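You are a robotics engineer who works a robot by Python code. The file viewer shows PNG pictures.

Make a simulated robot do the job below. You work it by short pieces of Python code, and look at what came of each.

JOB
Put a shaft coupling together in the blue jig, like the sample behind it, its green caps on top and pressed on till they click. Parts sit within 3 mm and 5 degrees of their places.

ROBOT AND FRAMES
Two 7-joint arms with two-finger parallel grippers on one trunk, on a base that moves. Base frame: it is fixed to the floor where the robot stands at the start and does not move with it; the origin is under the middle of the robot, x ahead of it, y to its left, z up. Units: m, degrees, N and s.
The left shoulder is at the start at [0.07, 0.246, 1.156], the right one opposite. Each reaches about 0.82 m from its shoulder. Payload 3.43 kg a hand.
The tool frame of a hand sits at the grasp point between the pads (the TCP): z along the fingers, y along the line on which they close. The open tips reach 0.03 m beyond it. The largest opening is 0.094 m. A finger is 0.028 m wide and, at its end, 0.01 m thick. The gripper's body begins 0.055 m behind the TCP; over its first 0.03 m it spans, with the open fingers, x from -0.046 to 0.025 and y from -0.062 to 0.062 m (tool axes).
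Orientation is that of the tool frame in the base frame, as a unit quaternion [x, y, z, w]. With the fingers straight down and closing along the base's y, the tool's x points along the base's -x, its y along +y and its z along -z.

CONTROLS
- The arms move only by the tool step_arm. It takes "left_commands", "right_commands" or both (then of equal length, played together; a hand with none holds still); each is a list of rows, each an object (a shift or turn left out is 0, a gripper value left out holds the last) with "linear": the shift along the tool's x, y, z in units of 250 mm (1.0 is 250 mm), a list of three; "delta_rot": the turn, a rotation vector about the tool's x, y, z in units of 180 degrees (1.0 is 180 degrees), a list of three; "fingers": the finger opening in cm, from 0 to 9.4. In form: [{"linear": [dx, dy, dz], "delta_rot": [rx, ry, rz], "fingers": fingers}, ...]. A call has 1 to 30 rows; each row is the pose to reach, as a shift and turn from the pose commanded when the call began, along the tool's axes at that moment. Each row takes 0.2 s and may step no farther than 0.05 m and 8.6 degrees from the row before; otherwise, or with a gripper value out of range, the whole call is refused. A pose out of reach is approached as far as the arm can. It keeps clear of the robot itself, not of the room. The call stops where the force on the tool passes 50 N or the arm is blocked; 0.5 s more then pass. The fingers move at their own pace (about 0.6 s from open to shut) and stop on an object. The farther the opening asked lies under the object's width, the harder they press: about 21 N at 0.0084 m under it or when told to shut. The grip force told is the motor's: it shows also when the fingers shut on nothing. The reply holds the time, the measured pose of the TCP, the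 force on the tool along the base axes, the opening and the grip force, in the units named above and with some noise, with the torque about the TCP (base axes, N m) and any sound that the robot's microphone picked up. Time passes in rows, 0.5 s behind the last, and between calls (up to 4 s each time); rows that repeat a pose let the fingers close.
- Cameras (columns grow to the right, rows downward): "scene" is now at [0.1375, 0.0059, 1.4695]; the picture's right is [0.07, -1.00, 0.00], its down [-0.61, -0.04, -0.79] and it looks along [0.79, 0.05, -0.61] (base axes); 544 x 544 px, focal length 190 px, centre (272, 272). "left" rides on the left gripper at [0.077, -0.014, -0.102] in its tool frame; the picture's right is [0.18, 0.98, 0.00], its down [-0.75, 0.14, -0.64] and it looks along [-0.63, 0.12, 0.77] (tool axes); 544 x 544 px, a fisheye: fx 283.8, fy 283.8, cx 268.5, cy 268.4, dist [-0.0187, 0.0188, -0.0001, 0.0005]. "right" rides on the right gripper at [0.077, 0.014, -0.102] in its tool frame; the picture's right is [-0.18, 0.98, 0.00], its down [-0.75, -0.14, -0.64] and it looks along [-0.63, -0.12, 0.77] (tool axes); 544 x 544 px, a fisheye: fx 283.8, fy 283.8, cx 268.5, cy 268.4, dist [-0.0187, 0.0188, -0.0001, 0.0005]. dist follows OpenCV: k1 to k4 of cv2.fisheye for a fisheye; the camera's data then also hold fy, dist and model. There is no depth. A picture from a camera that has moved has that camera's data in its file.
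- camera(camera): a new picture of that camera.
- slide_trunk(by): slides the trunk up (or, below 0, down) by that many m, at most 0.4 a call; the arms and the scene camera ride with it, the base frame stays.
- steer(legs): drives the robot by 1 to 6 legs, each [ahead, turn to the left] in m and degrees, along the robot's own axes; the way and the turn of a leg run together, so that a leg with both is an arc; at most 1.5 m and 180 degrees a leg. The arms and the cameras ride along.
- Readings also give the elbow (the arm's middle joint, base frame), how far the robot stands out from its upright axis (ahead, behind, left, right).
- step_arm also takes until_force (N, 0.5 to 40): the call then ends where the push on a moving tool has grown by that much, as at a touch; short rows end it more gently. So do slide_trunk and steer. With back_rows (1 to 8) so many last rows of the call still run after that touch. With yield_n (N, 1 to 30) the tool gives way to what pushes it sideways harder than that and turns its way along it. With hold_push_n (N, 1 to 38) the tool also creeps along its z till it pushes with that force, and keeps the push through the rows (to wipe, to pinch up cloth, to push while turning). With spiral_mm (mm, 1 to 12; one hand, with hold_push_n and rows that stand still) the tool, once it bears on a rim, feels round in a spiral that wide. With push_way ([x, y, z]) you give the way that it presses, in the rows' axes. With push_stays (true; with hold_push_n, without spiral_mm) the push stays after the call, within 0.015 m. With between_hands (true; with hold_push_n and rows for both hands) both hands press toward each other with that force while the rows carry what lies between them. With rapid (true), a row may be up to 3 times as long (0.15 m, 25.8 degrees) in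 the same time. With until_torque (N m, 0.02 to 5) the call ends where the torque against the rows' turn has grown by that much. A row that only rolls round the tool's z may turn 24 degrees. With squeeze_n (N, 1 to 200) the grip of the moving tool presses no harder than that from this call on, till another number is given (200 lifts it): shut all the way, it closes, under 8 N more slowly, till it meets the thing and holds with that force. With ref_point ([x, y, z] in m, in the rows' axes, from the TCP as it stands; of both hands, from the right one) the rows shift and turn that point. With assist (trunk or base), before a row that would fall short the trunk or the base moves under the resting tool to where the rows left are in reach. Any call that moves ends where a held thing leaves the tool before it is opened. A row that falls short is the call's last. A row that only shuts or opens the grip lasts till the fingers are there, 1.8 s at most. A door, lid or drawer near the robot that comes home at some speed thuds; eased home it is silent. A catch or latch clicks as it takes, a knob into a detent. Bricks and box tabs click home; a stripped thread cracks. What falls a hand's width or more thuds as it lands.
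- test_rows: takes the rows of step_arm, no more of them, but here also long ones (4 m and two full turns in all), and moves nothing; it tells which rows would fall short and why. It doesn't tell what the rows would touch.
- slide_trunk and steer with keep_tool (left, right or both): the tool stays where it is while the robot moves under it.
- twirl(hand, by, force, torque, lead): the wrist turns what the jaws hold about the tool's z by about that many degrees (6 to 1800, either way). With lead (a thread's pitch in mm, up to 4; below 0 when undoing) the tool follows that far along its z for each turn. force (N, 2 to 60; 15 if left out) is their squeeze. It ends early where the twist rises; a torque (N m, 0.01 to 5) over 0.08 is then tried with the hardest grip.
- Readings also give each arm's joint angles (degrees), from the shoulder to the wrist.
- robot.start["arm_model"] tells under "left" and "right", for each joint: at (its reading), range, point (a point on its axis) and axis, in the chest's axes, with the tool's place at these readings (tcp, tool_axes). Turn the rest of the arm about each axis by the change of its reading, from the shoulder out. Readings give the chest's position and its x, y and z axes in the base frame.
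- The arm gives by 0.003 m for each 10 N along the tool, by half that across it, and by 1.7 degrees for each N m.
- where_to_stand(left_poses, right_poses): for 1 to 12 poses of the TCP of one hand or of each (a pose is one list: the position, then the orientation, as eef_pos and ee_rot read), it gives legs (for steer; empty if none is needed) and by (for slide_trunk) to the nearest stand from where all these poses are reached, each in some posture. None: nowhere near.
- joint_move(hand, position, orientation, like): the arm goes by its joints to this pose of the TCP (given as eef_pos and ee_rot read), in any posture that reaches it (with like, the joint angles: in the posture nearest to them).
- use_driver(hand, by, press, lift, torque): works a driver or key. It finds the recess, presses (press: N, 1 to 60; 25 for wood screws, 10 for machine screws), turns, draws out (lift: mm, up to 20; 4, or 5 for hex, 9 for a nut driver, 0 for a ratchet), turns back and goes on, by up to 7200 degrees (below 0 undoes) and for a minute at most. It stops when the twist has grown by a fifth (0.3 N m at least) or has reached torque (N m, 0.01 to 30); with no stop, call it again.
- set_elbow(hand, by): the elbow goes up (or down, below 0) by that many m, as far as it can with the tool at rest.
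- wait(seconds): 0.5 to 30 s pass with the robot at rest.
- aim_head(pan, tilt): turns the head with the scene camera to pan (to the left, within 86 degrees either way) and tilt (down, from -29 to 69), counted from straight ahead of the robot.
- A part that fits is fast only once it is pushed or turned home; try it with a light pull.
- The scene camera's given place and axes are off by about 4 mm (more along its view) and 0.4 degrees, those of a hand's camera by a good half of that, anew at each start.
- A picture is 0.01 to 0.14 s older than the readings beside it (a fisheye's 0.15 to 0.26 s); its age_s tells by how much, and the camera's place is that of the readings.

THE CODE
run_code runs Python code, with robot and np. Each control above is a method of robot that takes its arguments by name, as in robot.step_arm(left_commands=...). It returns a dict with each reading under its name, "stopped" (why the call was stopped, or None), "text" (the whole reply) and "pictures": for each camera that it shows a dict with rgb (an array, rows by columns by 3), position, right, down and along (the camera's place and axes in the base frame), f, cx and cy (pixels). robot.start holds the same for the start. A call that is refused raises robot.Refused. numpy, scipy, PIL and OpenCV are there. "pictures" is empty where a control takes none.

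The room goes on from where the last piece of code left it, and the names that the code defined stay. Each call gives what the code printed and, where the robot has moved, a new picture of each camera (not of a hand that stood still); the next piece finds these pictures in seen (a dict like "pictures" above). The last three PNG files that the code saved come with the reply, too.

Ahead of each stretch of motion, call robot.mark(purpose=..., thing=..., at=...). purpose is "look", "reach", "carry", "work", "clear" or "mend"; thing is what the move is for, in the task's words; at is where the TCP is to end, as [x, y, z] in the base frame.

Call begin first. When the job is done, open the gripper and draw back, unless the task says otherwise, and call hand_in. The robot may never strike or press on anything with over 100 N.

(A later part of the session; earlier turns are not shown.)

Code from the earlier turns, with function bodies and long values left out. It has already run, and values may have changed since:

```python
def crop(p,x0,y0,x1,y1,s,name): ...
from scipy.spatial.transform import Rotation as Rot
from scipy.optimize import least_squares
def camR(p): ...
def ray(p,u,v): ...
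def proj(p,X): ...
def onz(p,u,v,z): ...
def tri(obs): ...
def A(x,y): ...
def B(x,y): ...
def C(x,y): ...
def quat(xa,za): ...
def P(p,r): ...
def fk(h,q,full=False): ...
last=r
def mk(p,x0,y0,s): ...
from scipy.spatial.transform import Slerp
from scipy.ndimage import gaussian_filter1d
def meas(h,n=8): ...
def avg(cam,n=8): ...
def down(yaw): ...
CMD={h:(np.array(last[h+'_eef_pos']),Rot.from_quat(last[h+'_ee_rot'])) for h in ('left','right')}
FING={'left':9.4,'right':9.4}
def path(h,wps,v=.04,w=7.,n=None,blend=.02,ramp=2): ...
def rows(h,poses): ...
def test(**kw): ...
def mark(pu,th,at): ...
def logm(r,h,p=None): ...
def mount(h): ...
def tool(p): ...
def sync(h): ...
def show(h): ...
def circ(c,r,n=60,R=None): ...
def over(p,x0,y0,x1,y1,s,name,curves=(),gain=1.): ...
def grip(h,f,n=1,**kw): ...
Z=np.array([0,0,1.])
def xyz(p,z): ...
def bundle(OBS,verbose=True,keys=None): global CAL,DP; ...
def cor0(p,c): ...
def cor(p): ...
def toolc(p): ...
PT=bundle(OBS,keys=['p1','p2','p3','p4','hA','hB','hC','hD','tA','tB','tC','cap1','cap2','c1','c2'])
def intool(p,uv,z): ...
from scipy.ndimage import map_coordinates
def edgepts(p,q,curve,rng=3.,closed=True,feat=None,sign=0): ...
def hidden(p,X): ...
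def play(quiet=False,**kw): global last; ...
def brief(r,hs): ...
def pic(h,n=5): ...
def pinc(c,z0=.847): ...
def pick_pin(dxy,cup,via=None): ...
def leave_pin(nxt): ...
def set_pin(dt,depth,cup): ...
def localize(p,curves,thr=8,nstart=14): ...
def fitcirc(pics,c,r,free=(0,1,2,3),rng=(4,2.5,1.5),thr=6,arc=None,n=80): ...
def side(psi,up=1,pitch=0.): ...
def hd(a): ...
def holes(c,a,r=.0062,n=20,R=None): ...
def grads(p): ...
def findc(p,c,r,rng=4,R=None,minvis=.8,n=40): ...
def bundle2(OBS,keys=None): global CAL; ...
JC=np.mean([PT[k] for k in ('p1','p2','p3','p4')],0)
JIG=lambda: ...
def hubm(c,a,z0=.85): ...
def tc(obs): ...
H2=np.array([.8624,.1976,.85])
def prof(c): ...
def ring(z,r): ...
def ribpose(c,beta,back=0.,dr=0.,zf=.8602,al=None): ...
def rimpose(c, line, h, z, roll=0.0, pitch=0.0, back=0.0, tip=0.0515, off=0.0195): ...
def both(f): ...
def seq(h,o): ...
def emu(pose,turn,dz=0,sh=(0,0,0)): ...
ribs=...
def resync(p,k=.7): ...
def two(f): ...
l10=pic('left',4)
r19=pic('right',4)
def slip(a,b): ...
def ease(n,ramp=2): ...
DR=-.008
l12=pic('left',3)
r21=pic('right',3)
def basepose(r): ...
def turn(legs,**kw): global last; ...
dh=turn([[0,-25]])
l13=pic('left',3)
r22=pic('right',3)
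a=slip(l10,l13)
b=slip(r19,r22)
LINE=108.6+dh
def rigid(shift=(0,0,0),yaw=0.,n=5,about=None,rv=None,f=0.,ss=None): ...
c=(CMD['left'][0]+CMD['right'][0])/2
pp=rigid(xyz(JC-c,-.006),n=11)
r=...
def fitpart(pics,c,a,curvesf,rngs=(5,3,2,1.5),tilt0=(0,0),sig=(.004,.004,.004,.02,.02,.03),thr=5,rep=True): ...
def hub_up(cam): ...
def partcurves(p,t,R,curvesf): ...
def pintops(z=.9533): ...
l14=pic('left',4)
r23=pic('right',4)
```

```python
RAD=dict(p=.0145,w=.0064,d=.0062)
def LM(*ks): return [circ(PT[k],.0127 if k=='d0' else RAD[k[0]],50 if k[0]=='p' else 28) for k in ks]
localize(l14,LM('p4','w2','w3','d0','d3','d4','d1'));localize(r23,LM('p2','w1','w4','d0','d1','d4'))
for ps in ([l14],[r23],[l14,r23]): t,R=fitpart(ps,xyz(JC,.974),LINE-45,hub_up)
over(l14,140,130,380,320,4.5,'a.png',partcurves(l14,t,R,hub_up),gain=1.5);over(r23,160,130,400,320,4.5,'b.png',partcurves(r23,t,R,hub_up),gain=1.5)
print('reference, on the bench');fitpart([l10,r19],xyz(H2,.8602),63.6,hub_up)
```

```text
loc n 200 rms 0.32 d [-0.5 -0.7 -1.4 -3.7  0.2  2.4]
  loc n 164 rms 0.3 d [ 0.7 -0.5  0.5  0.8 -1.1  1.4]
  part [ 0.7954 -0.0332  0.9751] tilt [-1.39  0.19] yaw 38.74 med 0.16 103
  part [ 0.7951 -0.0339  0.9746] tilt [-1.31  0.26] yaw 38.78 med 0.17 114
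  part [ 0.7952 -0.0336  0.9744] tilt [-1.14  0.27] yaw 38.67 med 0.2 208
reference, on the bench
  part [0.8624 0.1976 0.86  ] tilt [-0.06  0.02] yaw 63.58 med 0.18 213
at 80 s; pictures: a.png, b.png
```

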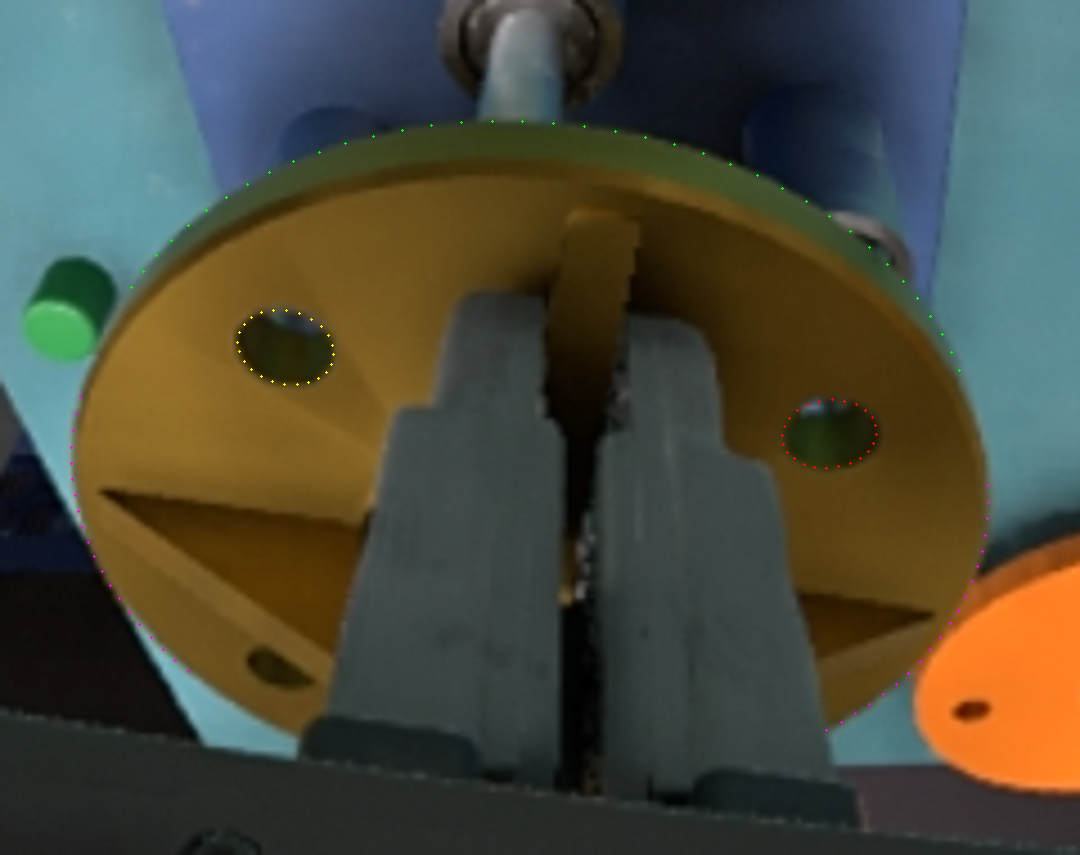

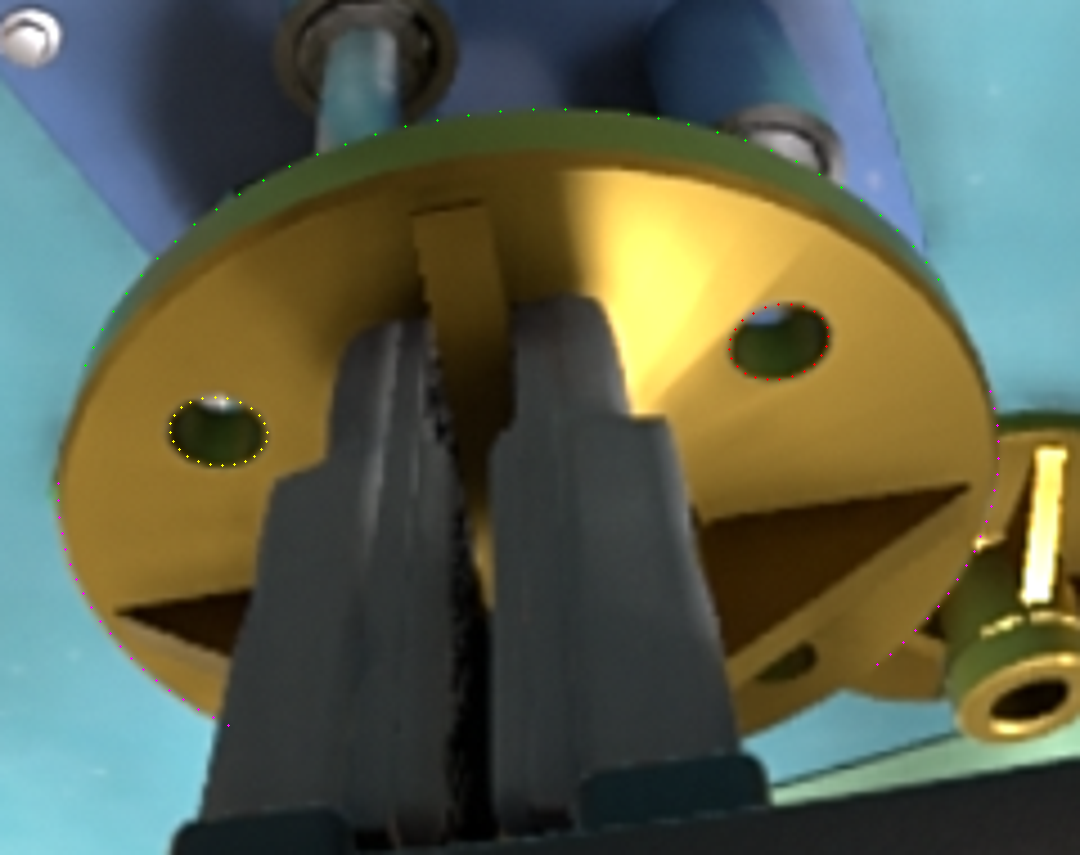

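```python
pp=rigid([.0016,0,-.007],rv=[1.1,-.25,0],about=t,n=3)
for h in pp: pp[h]+=[(pp[h][2][0]-d*Z,pp[h][2][1],0.) for d in (.002,.004,.006,.008,.008,.008)]
r=play(**pp)
```

```text
t 82.4 ['left_mean force: [3.82, 18.73, 3.22]', 'right_mean force: [-0.91, -16.77, 1.98]', "left joints allow a turn about the tool's z of: [190.0, -260.0]", "right joints allow a turn about the tool's z of: [210.0, -190.0]"]
  left [0.8017, 0.0102, 0.9991] cmd [0.8024 0.0029 0.9987] roterr [ 1.  -0.2  0. ] F [4.5, 18.8, 3.2] M [0.56, 0.05, 0.05] w 0.0078 20.6 q [143.4, 40.5, 38.6, 125.5, -40.8, -58.6, -7.2] el [0.7085, 0.3373, 1.3317] chest 1.1548
  right [0.7917, -0.0768, 1.0008] cmd [ 0.7942 -0.0723  0.9973] roterr [-1.4  0.  -0. ] F [-1.1, -17.1, 2.2] M [-0.54, 0.16, -0.05] w 0.0078 21.2 q [122.4, 15.4, 62.0, 102.5, -36.0, -64.1, -13.2] el [0.5932, -0.3778, 1.2966] chest 1.1548
at 82 s; pictures: scene, right, left
```

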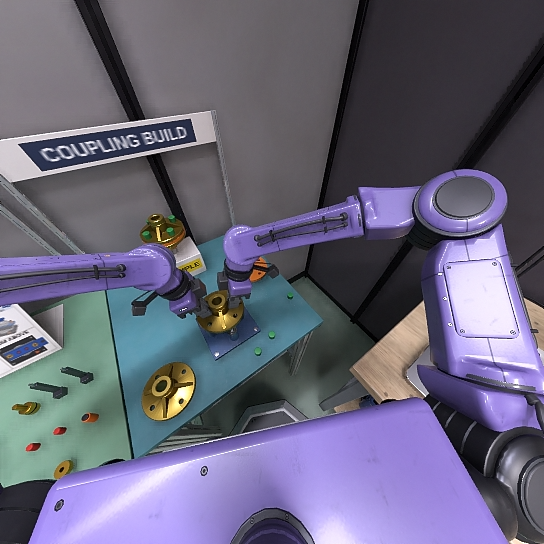

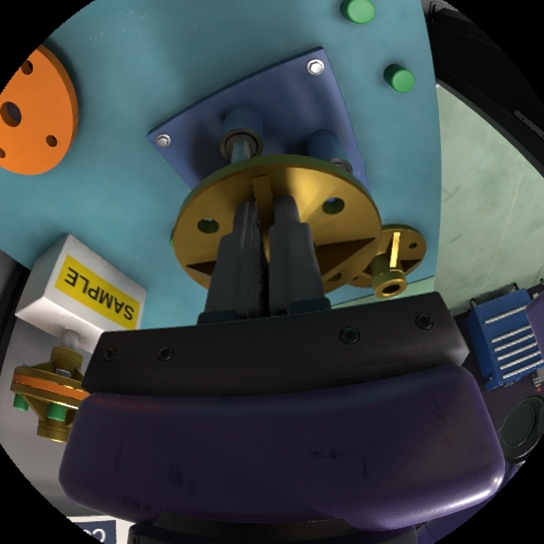

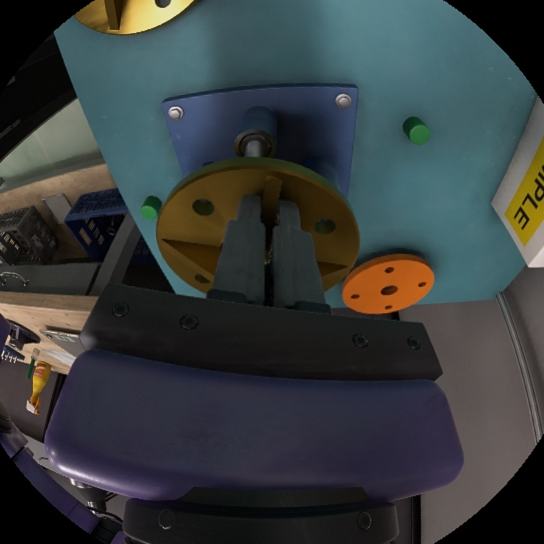

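```python
mark('clear','brass hub',CMD['left'][0])
def relax(h,o,ds,f): return [(CMD[h][0]+(hd(LINE+o)*.0052+[.0003,.0002,.0006])*s,CMD[h][1],f) for s in ds]
r=play(**two(lambda h,o:relax(h,o,(.35,.7,1,1),0.)+relax(h,o,(1,),1.4)))
l15=pic('left',4);r24=pic('right',4)
localize(l15,LM('p4','w2','w3','d0','d3','d4','d1'));localize(r24,LM('p2','w1','w4','d0','d4'))
for ps in ([l15],[r24],[l15,r24]): t,R=fitpart(ps,xyz(JC,.964),LINE-45,hub_up)
for p in (l15,r24): print(toolc(p)[0]-CMD[p['cam']][0],(toolc(p)[1]*CMD[p['cam']][1].inv()).as_rotvec(degrees=True))
over(l15,140,90,380,320,4.5,'a.png',partcurves(l15,t,R,hub_up),gain=1.5)
```

```text
t 83.9 ['left_mean force: [-0.4, 0.14, 0.55]', 'right_mean force: [0.89, 0.49, -0.55]', "left joints allow a turn about the tool's z of: [180.0, -260.0]", "right joints allow a turn about the tool's z of: [220.0, -190.0]"]
  left [0.8016, 0.0113, 0.9983] cmd [0.8032 0.0082 0.9993] roterr [ 0.2 -0.  -0.3] F [0.5, 0.7, 0.0] M [-0.01, 0.01, 0.0] w 0.0139 0.0 q [143.4, 41.4, 38.4, 125.7, -41.1, -58.1, -8.1] el [0.7101, 0.3424, 1.327] chest 1.1546
  right [0.7909, -0.0778, 1.0002] cmd [ 0.7939 -0.0772  0.9979] roterr [-0.1 -0.  -0. ] F [-1.0, 0.6, -0.1] M [0.01, 0.02, 0.0] w 0.0139 0.0 q [122.0, 16.3, 62.1, 103.0, -36.1, -63.3, -14.0] el [0.5905, -0.3787, 1.2939] chest 1.1546
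  loc n 178 rms 0.34 d [-1.3 -0.1 -0.6 -5.   0.5  0.7]
  loc n 126 rms 0.35 d [ 3.7  0.1 -0.7  0.3  1.7 -3.7]
  part [ 0.7967 -0.032   0.9649] tilt [-0.12 -0.12] yaw 38.98 med 0.13 99
  part [ 0.7965 -0.0324  0.9641] tilt [-0.62  0.23] yaw 38.74 med 0.16 102
  part [ 0.7966 -0.0323  0.9643] tilt [-0.13  0.17] yaw 38.8 med 0.16 195
[-0.0023  0.0026 -0.001 ] [-0.0155 -0.0836 -0.2223]
[-0.0044  0.0014  0.0017] [-0.2313 -0.021   0.1365]
at 84 s; pictures: scene, right, left, a.png
```

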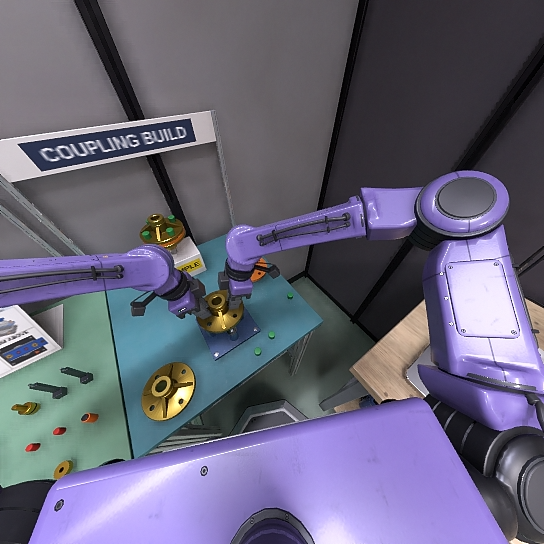

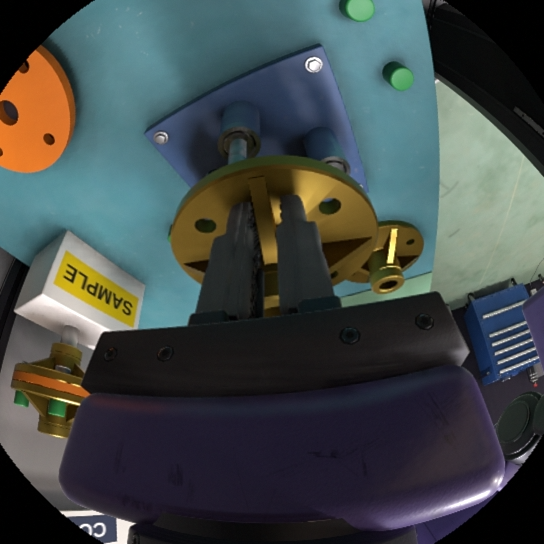

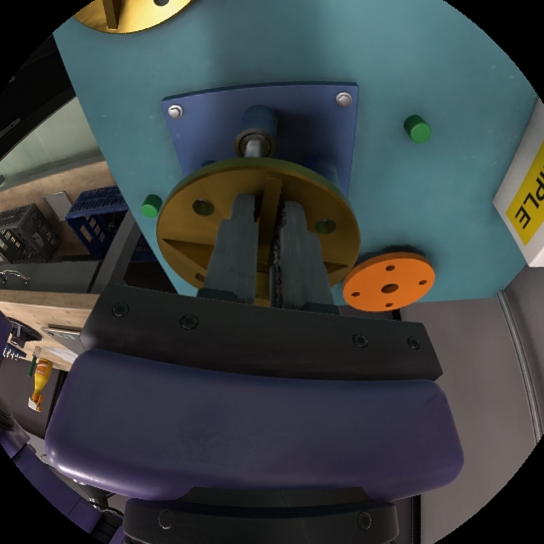

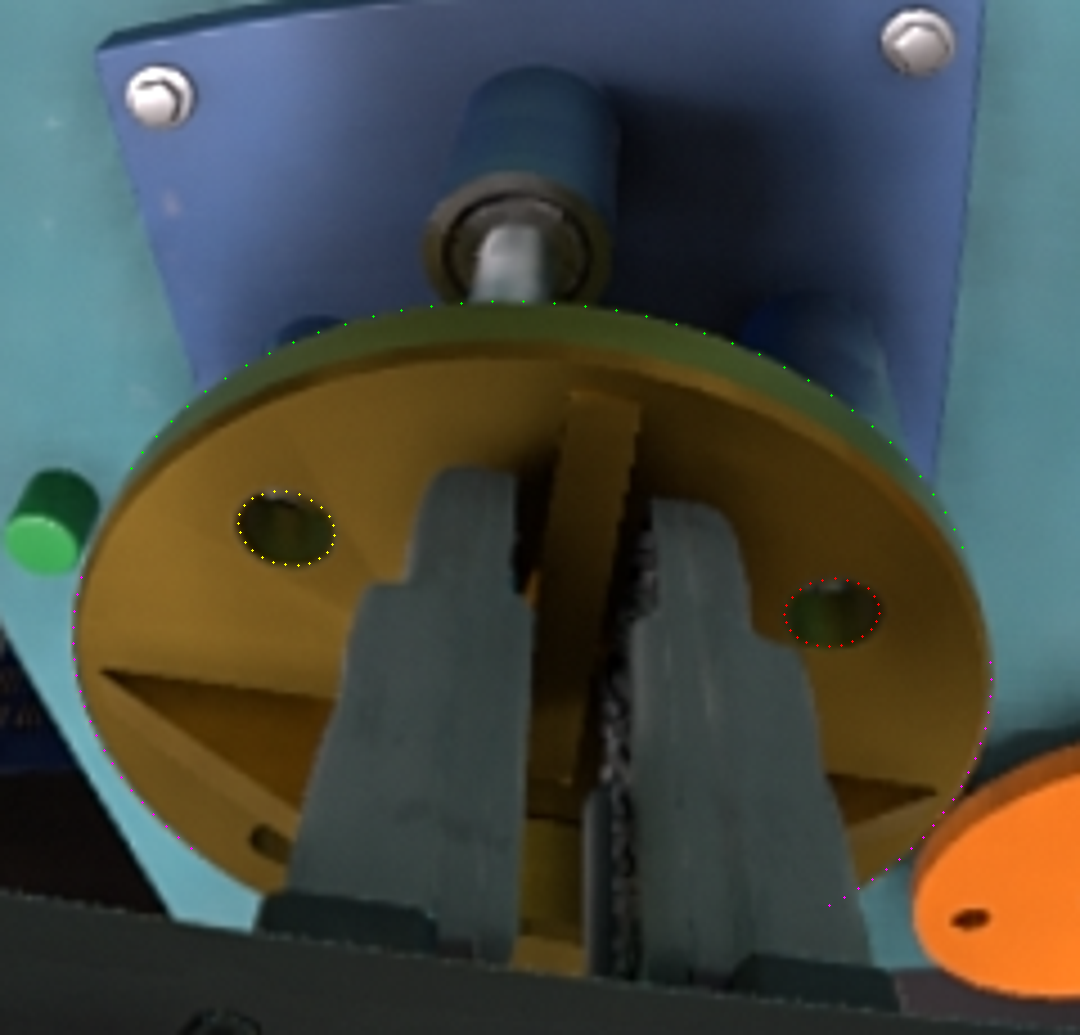

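```python
def box(x0,x1,y0,y1,z0,z1,s=.006):
    g=np.stack(np.meshgrid(*[np.linspace(a,b,max(2,int(abs(b-a)/s)+1)) for a,b in ((x0,x1),(y0,y1),(z0,z1))]),-1).reshape(-1,3);return g
def handpts(h,f):
    w=f/200;t,Rm=mount(h)
    sph=np.random.RandomState(0).randn(300,3);sph=sph/np.linalg.norm(sph,axis=1)[:,None]*.054+[0,0,-.19]
    return dict(tip=np.r_[box(-.014,.014,w,w+.01,.003,.03,.003),box(-.014,.014,-w-.01,-w,.003,.03,.003)],fin=np.r_[box(-.016,.016,w-.002,w+.015,-.055,.003),box(-.016,.016,-w-.015,-w+.002,-.055,.003)],
      body=box(-.046,.025,-.051,.051,-.105,-.055),cam=t+Rm.apply(box(-.017,.017,-.017,.017,-.034,.003)),wrist=np.r_[sph,circ([0,0,-.12],.042),circ([0,0,-.15],.048)])
OBST=dict(hub1f=([.6889,.1628],.068,.85,.8602),hub1r=([.6889,.1628],.045,.85,.875),hub1=([.6889,.1628],.03,.85,.9036),disc=(PT['d0'][:2],.068,.865,.8753),blk1=([.82,.362],.012,.85,.933),blk2=([.813,.42],.012,.85,.933),org=([.7095,.34],.012,.85,.882),samp=([1.117,.055],.07,1.0,1.1),sblock=([1.117,.055],.098,.85,.975),plate=(JC[:2],.11,.85,.863),table=([.9,0],2,.8,.85))
for k in ('cap1','cap2','cap3','cap4'): OBST[k]=(PT[k][:2],.011,.85,.865)
for k in ('p1','p2','p3','p4'): OBST[k]=(PT[k][:2],.0147,.85,.908);OBST['pin'+k]=(PT[k][:2],.0055,.9,.954)
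def clear(h,pp,skip=(),top=4):
    out={}
    full=[(CMD[h][0],CMD[h][1],max(FING[h],last[h+'_gripper_width']*100))]+list(pp);dense=[]
    for i,(a,b) in enumerate(zip(full,full[1:])):
        dense+=[(i,(a[0]+b[0])/2,Slerp([0,1],Rot.concatenate([a[1],b[1]]))(.5),(a[2]+b[2])/2),(i,*b)]
    for i,p,R,f in dense:
        for nm,P_ in handpts(h,f).items():
            W=p+R.apply(P_)
            for k,(c,r_,z0,z1) in OBST.items():
                if k in skip: continue
                dr=np.linalg.norm(W[:,:2]-c,axis=1)-r_;dz=np.maximum(z0-W[:,2],W[:,2]-z1);d=np.min(np.hypot(np.maximum(dr,0),np.maximum(dz,0))+np.minimum(np.maximum(dr,dz),0))
                if k not in out or d<out[k][0]: out[k]=(d,nm,i)
    print('  clear',h,[(k,round(float(v[0])*1e3,1),v[1],v[2]) for k,v in sorted(out.items(),key=lambda kv:kv[1][0])[:top]]);return min(v[0] for v in out.values())
resync(l15);resync(r24)
HP_=np.array([.7966,-.0323,.9592]);LINE=83.8
OBST['hf']=(HP_[:2],.068,.954,.9643);OBST['hb']=(HP_[:2],.0235,.954,1.008)
def mid(Ra,Rb,s): return Slerp([0,1],Rot.concatenate([Ra,Rb]))(s)
def tr(h,o,n=None):
    a=ribpose(HP_,LINE+o,.04,dr=.002,zf=.9643);b=rimpose(HP_,LINE,h,HP_[2],back=.05);c=rimpose(HP_,LINE,h,HP_[2],back=.03)
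    return path(h,[(*a,2.),(b[0]+.035*Z,mid(a[1],b[1],.85),2.6),(*c,2.6)],v=.02,w=7.5,blend=.01,ramp=2,n=n)
n=max(len(x) for x in two(tr).values());pp=two(lambda h,o:tr(h,o,n));print(n)
for h in pp: clear(h,pp[h][:]);
def rest(h,o): return [rimpose(HP_,LINE,h,.959),rimpose(HP_,LINE,h,1.025)]+[rimpose(HP_,LINE,h,1.025,roll=a) for a in (45,90,135,180)]+[rimpose(JC,70,h,1.0,180),rimpose(JC,53.6,h,.97,180,5),rimpose(JC,53.6,h,.915,180,5),rimpose(JC,53.6,h,.915,180,5,.03)]
t=test(**two(lambda h,o:pp[h][1::2]+[(*x,1.) for x in rest(h,o)]))
if 'every' in t:
    mark('reach','brass hub (rim, both hands)',rimpose(HP_,LINE,'left',HP_[2])[0])
    r=play(**pp);l16=pic('left');r25=pic('right')
```

```text
19
  clear left [('hb', 1.2, 'tip', 0), ('hf', 4.6, 'tip', 0), ('pinp4', 14.9, 'tip', 0), ('pinp3', 35.9, 'tip', 0)]
  clear right [('hb', 0.6, 'tip', 0), ('hf', 5.7, 'tip', 0), ('pinp2', 16.0, 'tip', 0), ('p2', 32.9, 'tip', 18)]
left hand would fall short: row 13, 14, 15, 16, 17, 18, 19 (row 13: joint 4 at its end (1 is at the shoulder); short by 0.007 m and 135.0 degrees; another posture of the arm reaches the last pose; with assist the robot looks for a place from which the rows are in reach)
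at 84 s; pictures: scene
```

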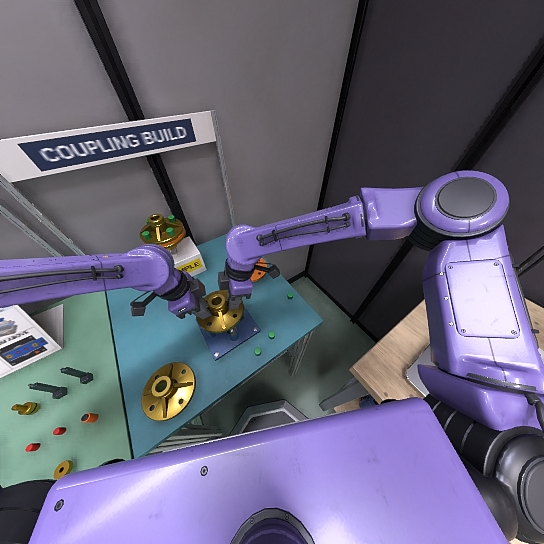

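```python
def tochest(p,R):
    A_=np.array(last['chest axes']).T;return A_.T@(p-np.array(last['chest position'])),A_.T@R.as_matrix()
def swivel(h,q):
    _,_,pts,_=fk(h,q,True);s,e,w=pts[1],pts[3],pts[5];a=(w-s)/np.linalg.norm(w-s);u=Z-a*a[2];u/=np.linalg.norm(u);o=np.cross(u,a)*(1 if h=='left' else -1);d=e-s
    return np.degrees(np.arctan2(d@o,d@u))
def ik(h,p,R,q0,sw):
    pc,Rc=tochest(p,R)
    def f(q):
        t,Rt=fk(h,q);return np.r_[(t-pc)*1e3,Rot.from_matrix(Rt@Rc.T).as_rotvec(degrees=True)*3,(swivel(h,q)-sw)*.3,(q-q0)*.002]
    s=least_squares(f,np.array(q0,float));return s.x,np.linalg.norm(s.fun[:6])
for h,o in (('left',0),('right',180)):
    q0=np.array(last[h+'_joint angles']);s0=swivel(h,q0);print(h,'swivel now',s0)
    for sw in (45,70,90):
        q=q0
        for i,x in enumerate(pp[h]): q,e=ik(h,x[0],x[1],q,s0+(sw-s0)*(i+1)/len(pp[h]))
        out=[]
        for x in rest(h,o): q,e=ik(h,*x,q,sw);out.append(np.round(q).astype(int))
        print(sw,out[0],out[1],out[5],out[7],out[8])
```

```text
left swivel now 52.094315908836364
45 [125  56  10 115  67 -70 -47] [143  55   1 121  69 -70 -41] [150  56  -7 129  68 -67 134] [116  47  24  96  52 -94 163] [104  45  30  89  49 -94 159]
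70 [ 98  76  46 115  35 -57 -31] [134  77  20 121  37 -55 -25] [158  79  -6 129  36 -52 151] [ 94  62  58  96  28 -90 178] [ 82  58  64  89  25 -90 174]
90 [ 17  76 135 115   8 -54 -11] [ 14  82 147 121   9 -52  -4] [-30  82 187 129   7 -50 174] [ 59  64 101  96  11 -92 193] [ 53  60 103  89   8 -94 189]
right swivel now 55.16716284613563
45 [106  24  35  96  74 -72 -39] [116  27  35 102  74 -70 -34] [120  30  32 111  75 -67 140] [118  26  28 134 130 -63  84] [107  23  27 127 128 -67  83]
70 [ 89  38  59  96  42 -58 -27] [ 98  41  59 102  42 -55 -22] [100  45  56 111  43 -51 153] [101  46  45 134 119 -39  66] [ 91  42  44 127 112 -43  69]
90 [ 69  43  84  96  14 -55 -10] [ 76  46  86 102  13 -51  -3] [ 75  51  85 111  12 -47 174] [ 75  56  70 134 -75  20 217] [ 68  53  68 127 -92  24 227]
at 84 s; pictures: none, as the robot has not moved
```

```python
def rest2(h,o,fl,fw,zf=1.025):
    c=HP_+fw*hd(-16)
    return [rimpose(HP_,LINE,h,.959),rimpose(HP_,LINE,h,.975),rimpose(c,fl,h,zf)]+[rimpose(c,fl,h,zf,roll=a) for a in (30,60,90,120,150,180)]+[rimpose((c+JC)/2,(fl+53.6)/2,h,zf,180),rimpose(JC,53.6,h,1.01,180),rimpose(JC,53.6,h,.97,180,5),rimpose(JC,53.6,h,.915,180,5),rimpose(JC,53.6,h,.915,180,5,.03)]
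for fl,fw in ((83.8,0),(75,0),(68,0),(60,0),(75,.05)):
    print(fl,fw,end=' ');t=test(**two(lambda h,o:pp[h][::3]+[(*x,1.) for x in rest2(h,o,fl,fw)]))
```

```text
83.8 0 left hand would fall short: row 13, 14, 15, 17, 18, 19, 20, 21 (row 13: joint 4 at its end (1 is at the shoulder); short by 0.006 m and 138.0 degrees; another posture of the arm reaches the last pose; with assist the robot looks for a place from which the rows are in reach)
75 0 left hand would fall short: row 14, 15, 16, 17, 18, 19, 20, 21 (row 14: joint 1, 2, 7 at its end (1 is at the shoulder); short by 0.002 m and 23.0 degrees; another posture of the arm reaches the last pose; with assist the robot looks for a place from which the rows are in reach)
68 0 left hand would fall short: row 14, 15, 16, 17, 18, 19, 20, 21 (row 14: joint 1, 7 at its end (1 is at the shoulder); short by 0.001 m and 33.0 degrees; another posture of the arm reaches the last pose; with assist the robot looks for a place from which the rows are in reach)
60 0 left hand would fall short: row 14, 15, 16 (row 14: joint 7 at its end (1 is at the shoulder); short by 0.002 m and 70.0 degrees; another posture of the arm reaches the last pose; with assist the robot looks for a place from which the rows are in reach)
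75 0.05 left hand would fall short: row 14, 15, 16 (row 14: joint 3, 7 at its end (1 is at the shoulder); short by 0.003 m and 55.0 degrees; another posture of the arm reaches the last pose; with assist the robot looks for a place from which the rows are in reach)
at 84 s; pictures: scene
```

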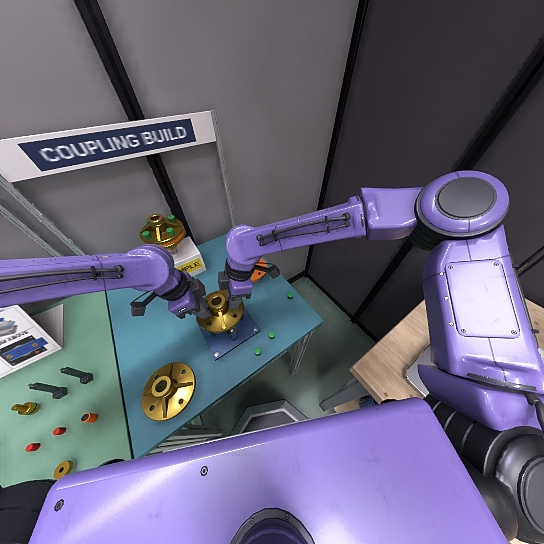

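```python
def tr(h,o,n=None,bias=0):
    a=ribpose(HP_,LINE+o,.04,dr=.002,zf=.9643);b=rimpose(HP_,LINE,h,HP_[2],back=.05);c=rimpose(HP_,LINE,h,HP_[2],back=.03)
    bb=bias if h=='left' else 0
    lean=lambda d:Rot.from_rotvec(hd(LINE)*np.radians(d))
    m=(a[0]+b[0]+.035*Z)/2+.012*Z
    return path(h,[(*a,2.),(m,lean(bb)*mid(a[1],b[1],.42),2.3),(b[0]+.035*Z,lean(bb*.5)*mid(a[1],b[1],.85),2.6),(*c,2.6)],v=.02,w=7.5,blend=.01,ramp=2,n=n)
for bias in (0,12,25):
    n=max(len(x) for x in two(lambda h,o:tr(h,o,None,bias)).values());pp=two(lambda h,o:tr(h,o,n,bias))
    h='left';q=np.array(last[h+'_joint angles']);out=[]
    for x in pp[h]: q,e=ik(h,x[0],x[1],q,55);out.append(q[4:].round().astype(int).tolist())
    print(bias,out[::2])
    for fl,fw in ((83.8,0),(70,0)):
        print('   ',fl,fw,end=' ');t=test(left=pp['left'][::-2][::-1]+[(*x,1.) for x in rest2('left',0,fl,fw)])
```

```text
0 [[-42, -61, -6], [-35, -64, -9], [-22, -62, -17], [-9, -62, -23], [4, -63, -27], [15, -65, -30], [25, -67, -31], [35, -69, -31], [45, -68, -35], [51, -67, -38]]
    83.8 0 left hand would fall short: row 16, 17, 18, 20, 21, 22, 23, 24 (row 16: joint 4 at its end (1 is at the shoulder); short by 0.006 m and 138.0 degrees; another posture of the arm reaches the last pose; with assist the robot looks for a place from which the rows are in reach)
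    70 0 left hand would fall short: row 17, 18, 19, 20, 21, 22, 23, 24 (row 17: joint 1, 7 at its end (1 is at the shoulder); short by 0.001 m and 28.0 degrees; another posture of the arm reaches the last pose; with assist the robot looks for a place from which the rows are in reach)
12 [[-42, -61, -6], [-36, -64, -9], [-22, -65, -15], [-9, -68, -18], [3, -71, -19], [14, -74, -19], [23, -73, -22], [31, -72, -23], [40, -71, -26], [49, -68, -35]]
    83.8 0 left hand would fall short: row 16, 17, 18, 20, 21, 22, 23, 24 (row 16: joint 4 at its end (1 is at the shoulder); short by 0.006 m and 138.0 degrees; another posture of the arm reaches the last pose; with assist the robot looks for a place from which the rows are in reach)
    70 0 left hand would fall short: row 17, 18, 19, 20, 21, 22, 23, 24 (row 17: joint 1, 7 at its end (1 is at the shoulder); short by 0.001 m and 28.0 degrees; another posture of the arm reaches the last pose; with assist the robot looks for a place from which the rows are in reach)
25 [[-42, -61, -6], [-36, -64, -9], [-21, -68, -13], [-8, -72, -15], [4, -77, -14], [15, -82, -12], [24, -84, -11], [30, -80, -13], [37, -75, -17], [45, -70, -28], [51, -67, -38]]
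    83.8 0 left hand would fall short: row 17, 18, 19, 21, 22, 23, 24, 25 (row 17: joint 4 at its end (1 is at the shoulder); short by 0.006 m and 138.0 degrees; another posture of the arm reaches the last pose; with assist the robot looks for a place from which the rows are in reach)
    70 0 left hand would fall short: row 18, 19, 20, 21, 22, 23, 24, 25 (row 18: joint 1, 7 at its end (1 is at the shoulder); short by 0.001 m and 28.0 degrees; another posture of the arm reaches the last pose; with assist the robot looks for a place from which the rows are in reach)
at 84 s; pictures: scene
```

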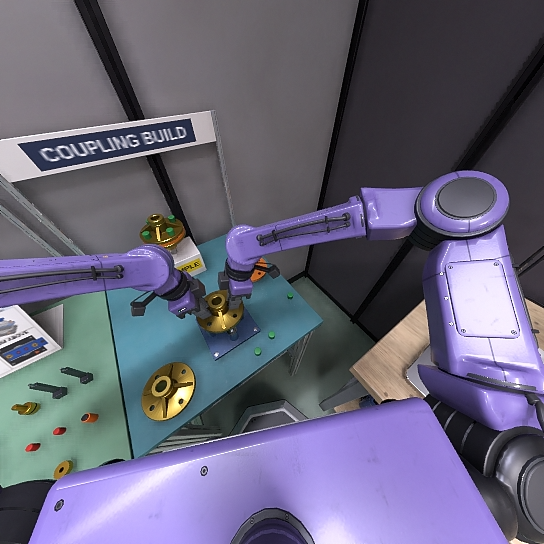

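```python
def rows(h,poses):
    p0,R0=CMD[h];out=[];prev=np.zeros(3);ch=any(abs(q[2]-FING[h])>1e-6 for q in poses)
    for p,R,f in poses:
        v=(R0.inv()*R).as_rotvec();a=np.linalg.norm(v)
        if a>1e-6:
            v2=v*(a-2*np.pi)/a
            if np.linalg.norm(v2-prev)<np.linalg.norm(v-prev): v=v2
        prev=v;d={'linear':[float(x) for x in R0.inv().apply(p-p0)/.25],'delta_rot':[float(x) for x in v/np.pi]}
        if ch: d['fingers']=float(np.clip(f,0,9.4))
        out.append(d)
    return out
n=max(len(x) for x in two(tr).values());pp=two(lambda h,o:tr(h,o,n))
t=test(**two(lambda h,o:pp[h][::-2][::-1]+[(*x,1.) for x in rest2(h,o,75,0)]))
for h in pp: clear(h,pp[h])
if 'every' in t:
    mark('reach','brass hub (rim, both hands)',rimpose(HP_,LINE,'left',HP_[2])[0])
    r=play(**pp);l16=pic('left');r25=pic('right')
    for p,nm in ((l16,'a.png'),(r25,'b.png')): over(p,130,90,410,330,4,nm,JIG()+[circ(xyz(HP_,.9545),.0677,120),circ(xyz(HP_,.9633),.0677,120),ribs(HP_,38.8,.9643),circ(xyz(HP_,1.007),.023)],gain=1.3)
```

```text
every row is in reach
  clear left [('hb', 1.2, 'tip', 0), ('hf', 4.6, 'tip', 0), ('pinp4', 14.9, 'tip', 0), ('pinp3', 35.9, 'tip', 0)]
  clear right [('hb', 0.6, 'tip', 0), ('hf', 5.7, 'tip', 0), ('pinp2', 16.0, 'tip', 0), ('p2', 32.9, 'tip', 18)]
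t 88.3 ["left joints allow a turn about the tool's z of: [140.0, -220.0]", "right joints allow a turn about the tool's z of: [210.0, -200.0]"]
  left [0.8288, 0.077, 0.9595] cmd [0.828  0.0764 0.9592] roterr [-0.3 -0.1  0.1] F [0.0, 0.4, 0.1] M [0.02, 0.0, 0.02] w 0.0261 0.1 q [112.3, 77.4, 30.4, 113.0, 38.6, -63.0, -30.9] el [0.6665, 0.4647, 1.161] chest 1.1555
  right [0.8036, -0.1457, 0.961] cmd [ 0.8039 -0.1453  0.9592] roterr [-0.  -0.2 -0. ] F [-0.5, -0.6, 1.5] M [0.04, -0.02, 0.0] w 0.0264 0.1 q [79.9, 44.9, 71.0, 95.3, 27.8, -60.1, -17.1] el [0.526, -0.4949, 1.1069] chest 1.1555
at 88 s; pictures: scene, right, left, a.png, b.png
```

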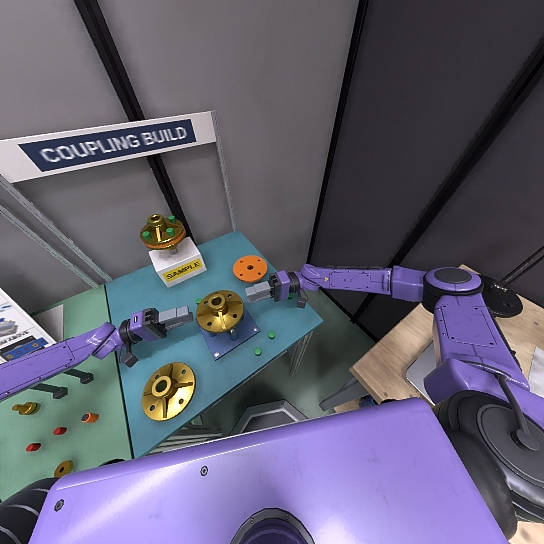

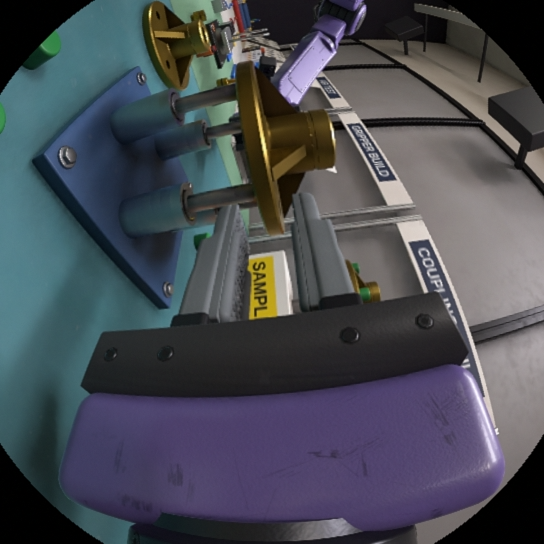

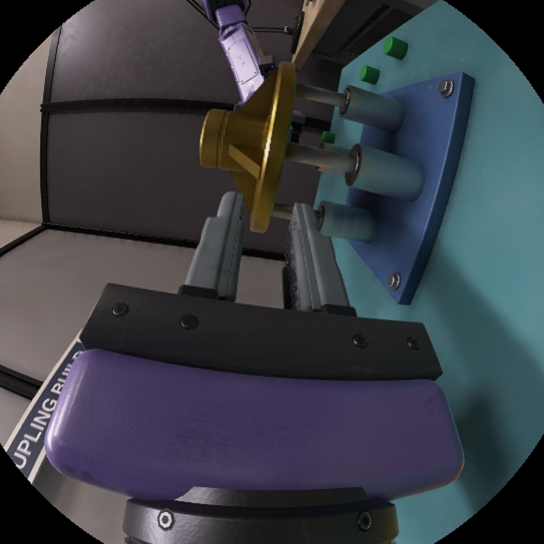

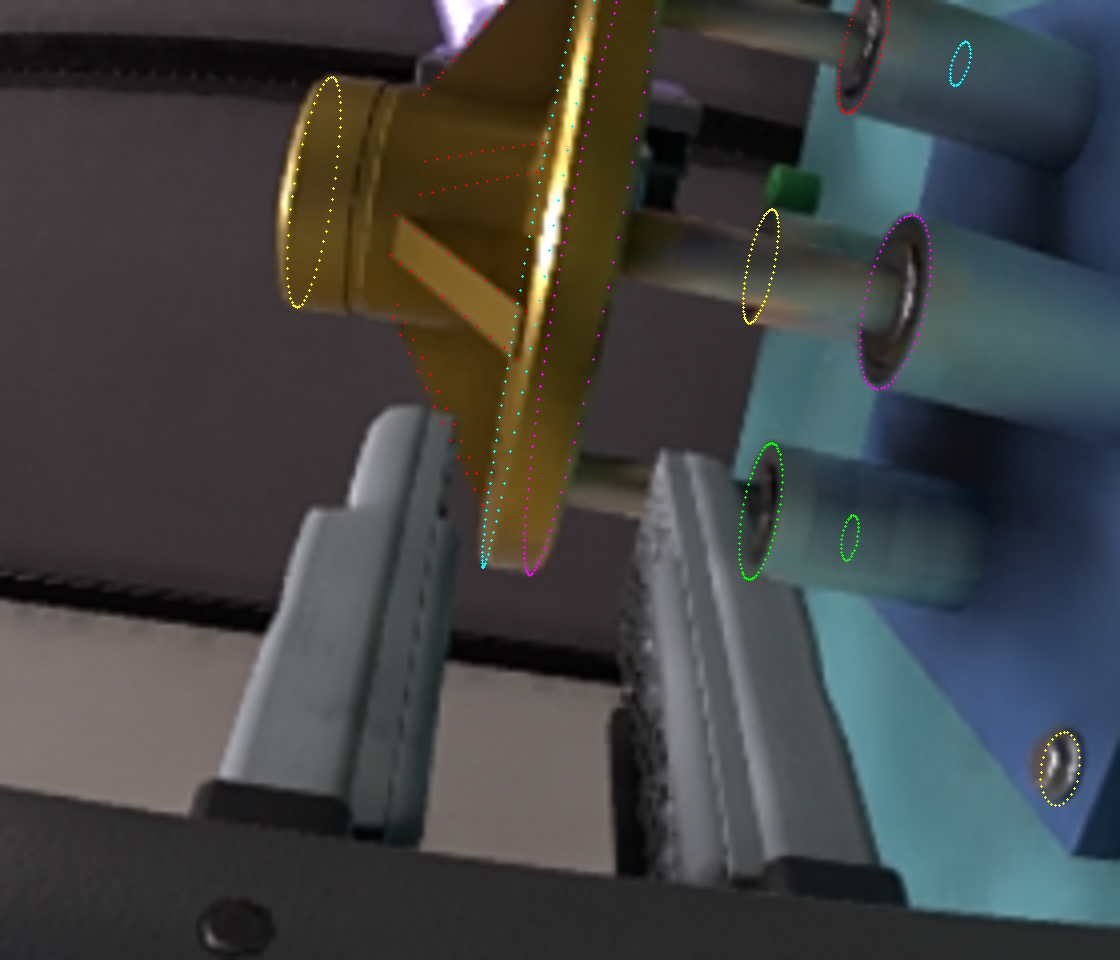

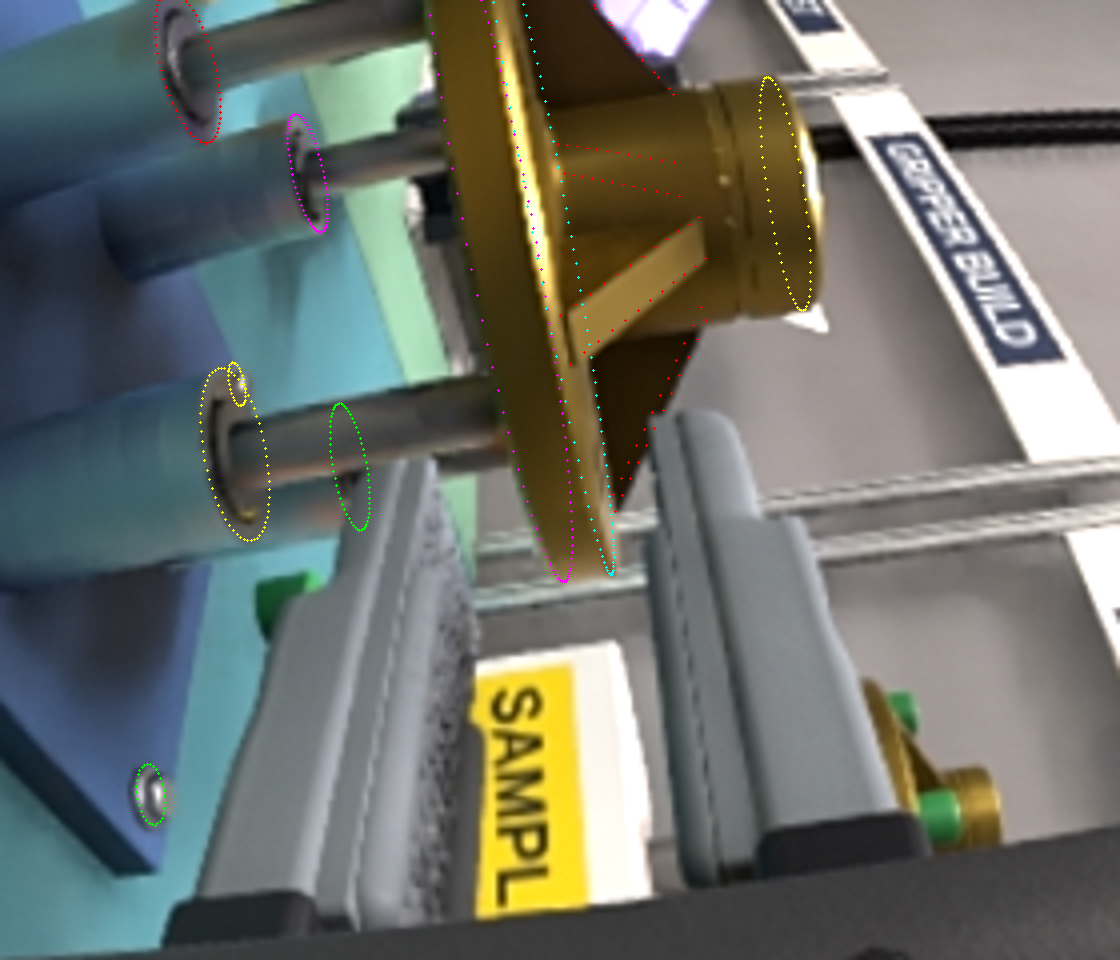

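```python
def edgepts(p,q,curve,rng=3.):
    uv=proj(q,curve);tn=np.gradient(uv,axis=0);nn=np.stack([tn[:,1],-tn[:,0]],1);nn/=np.linalg.norm(nn,axis=1)[:,None]+1e-12
    s=np.arange(-rng-1,rng+1.01,.25);pts=uv[:,None]+nn[:,None]*s[None,:,None];img=p['rgb']
    pr=np.stack([map_coordinates(img[...,c],[pts[...,1],pts[...,0]],order=1,mode='nearest') for c in range(3)],-1)
    g=np.linalg.norm(gaussian_filter1d(pr,2,axis=1,order=1)*4,axis=2)
    g=g[:,4:-4];s=s[4:-4];k=g.argmax(1);ok=(k>0)&(k<len(s)-1)&(np.hypot(*(uv-270).T)<315)&(uv.min(1)>3)&(uv.max(1)<540)
    kk=np.clip(k,1,len(s)-2);i=np.arange(len(k));a,b,c=g[i,kk-1],g[i,kk],g[i,kk+1]
    so=s[kk]+.25*np.clip((a-c)/(2*(a-2*b+c)-1e-9),-1,1)
    return uv+nn*so[:,None],nn,b*ok
def line(a,b,n=10): return np.linspace(np.array(a,float),np.array(b,float),n)
def sil(cam,c,r,z0,z1,n=10):
    d=(np.array(cam)-np.array(c))[:2];L_=np.linalg.norm(d);a=np.degrees(np.arctan2(d[1],d[0]));b=np.degrees(np.arccos(r/L_))
    return [line(xyz(c,z0)+r*hd(a+s*b),xyz(c,z1)+r*hd(a+s*b),n) for s in (1,-1)]
def arc(cam,c,r,span,far=False,n=30):
    d=(np.array(cam)-np.array(c))[:2];a=np.degrees(np.arctan2(d[1],d[0]))+(180 if far else 0)
    return np.array([np.array(c)+r*hd(x) for x in np.linspace(a-span,a+span,n)])
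RF=.0677
def hub_side(cam):
    o=np.zeros(3);cs=sil(cam,o,RF,-.008,-.002,12)+sil(cam,o,.0235,.031,.040,8)+[arc(cam,[0,0,-.0098],RF,55),arc(cam,[0,0,.0432],.0222,55,n=14)]
    a=np.degrees(np.arctan2(cam[1],cam[0]))
    for b in 45+90*np.arange(4):
        d=(b-a+180)%360-180
        if abs(d)<45: cs+=[line(.026*hd(b)+.0223*Z+s*.0039*hd(b+90),.058*hd(b)+.003*Z+s*.0039*hd(b+90),14) for s in (1,-1)]
        elif abs(d)<135:
            s=np.sign(cam@hd(b+90))*(1 if (cam-.0625*hd(b))@(.515*hd(b)+.857*Z)<0 else -1)
            cs+=[line(.028*hd(b)+.0211*Z+s*.0039*hd(b+90),.052*hd(b)+.0066*Z+s*.0039*hd(b+90),10)]
    return [(c,np.ones(len(c),bool)) for c in cs]
def jig_side(p,posts,ws):
    cam=p['position'];cs=LM(*ws)
    for k in posts: cs+=sil(cam,PT[k],.0145,.872,.904,12)+[arc(cam,PT[k],.0145,70,n=16)]
    return cs
for p,posts,ws,nm in ((l16,('p1','p3','p4'),('w2','w3'),'a.png'),(r25,('p1','p2','p4'),('w1','w4','w2'),'b.png')):
    js=jig_side(p,posts,ws);t,R=localize(p,js,thr=4);h=p['cam'];print(h,np.round((t-CMD[h][0])*1e3,1),(R*CMD[h][1].inv()).as_rotvec(degrees=True))
    t,R=fitpart([p],xyz(HP_,.9643),38.8,hub_side,rngs=(3,2,1.5),thr=3)
    over(p,*((190,30,480,310) if h=='left' else (50,40,350,310)),3.8,nm,js+partcurves(p,t,R,hub_side),gain=1.3)
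```

```text
loc n 134 rms 0.52 d [ 0.1  0.7 -0.9  0.2  0.1  1.8]
left [ 0.4  0.3 -1.1] [-0.1457 -0.2755  0.1357]
  part [ 0.7964 -0.0317  0.9642] tilt [-0.9   0.07] yaw 37.96 med 0.21 126
  loc n 158 rms 0.59 d [-0.2 -0.   0.5  2.4  0.1 -3. ]
right [-0.6 -0.1  1.2] [-0.0627 -0.3458  0.0321]
  part [ 0.7961 -0.0358  0.9642] tilt [ 0.17 -0.69] yaw 37.69 med 0.28 114
at 88 s; pictures: a.png, b.png
```

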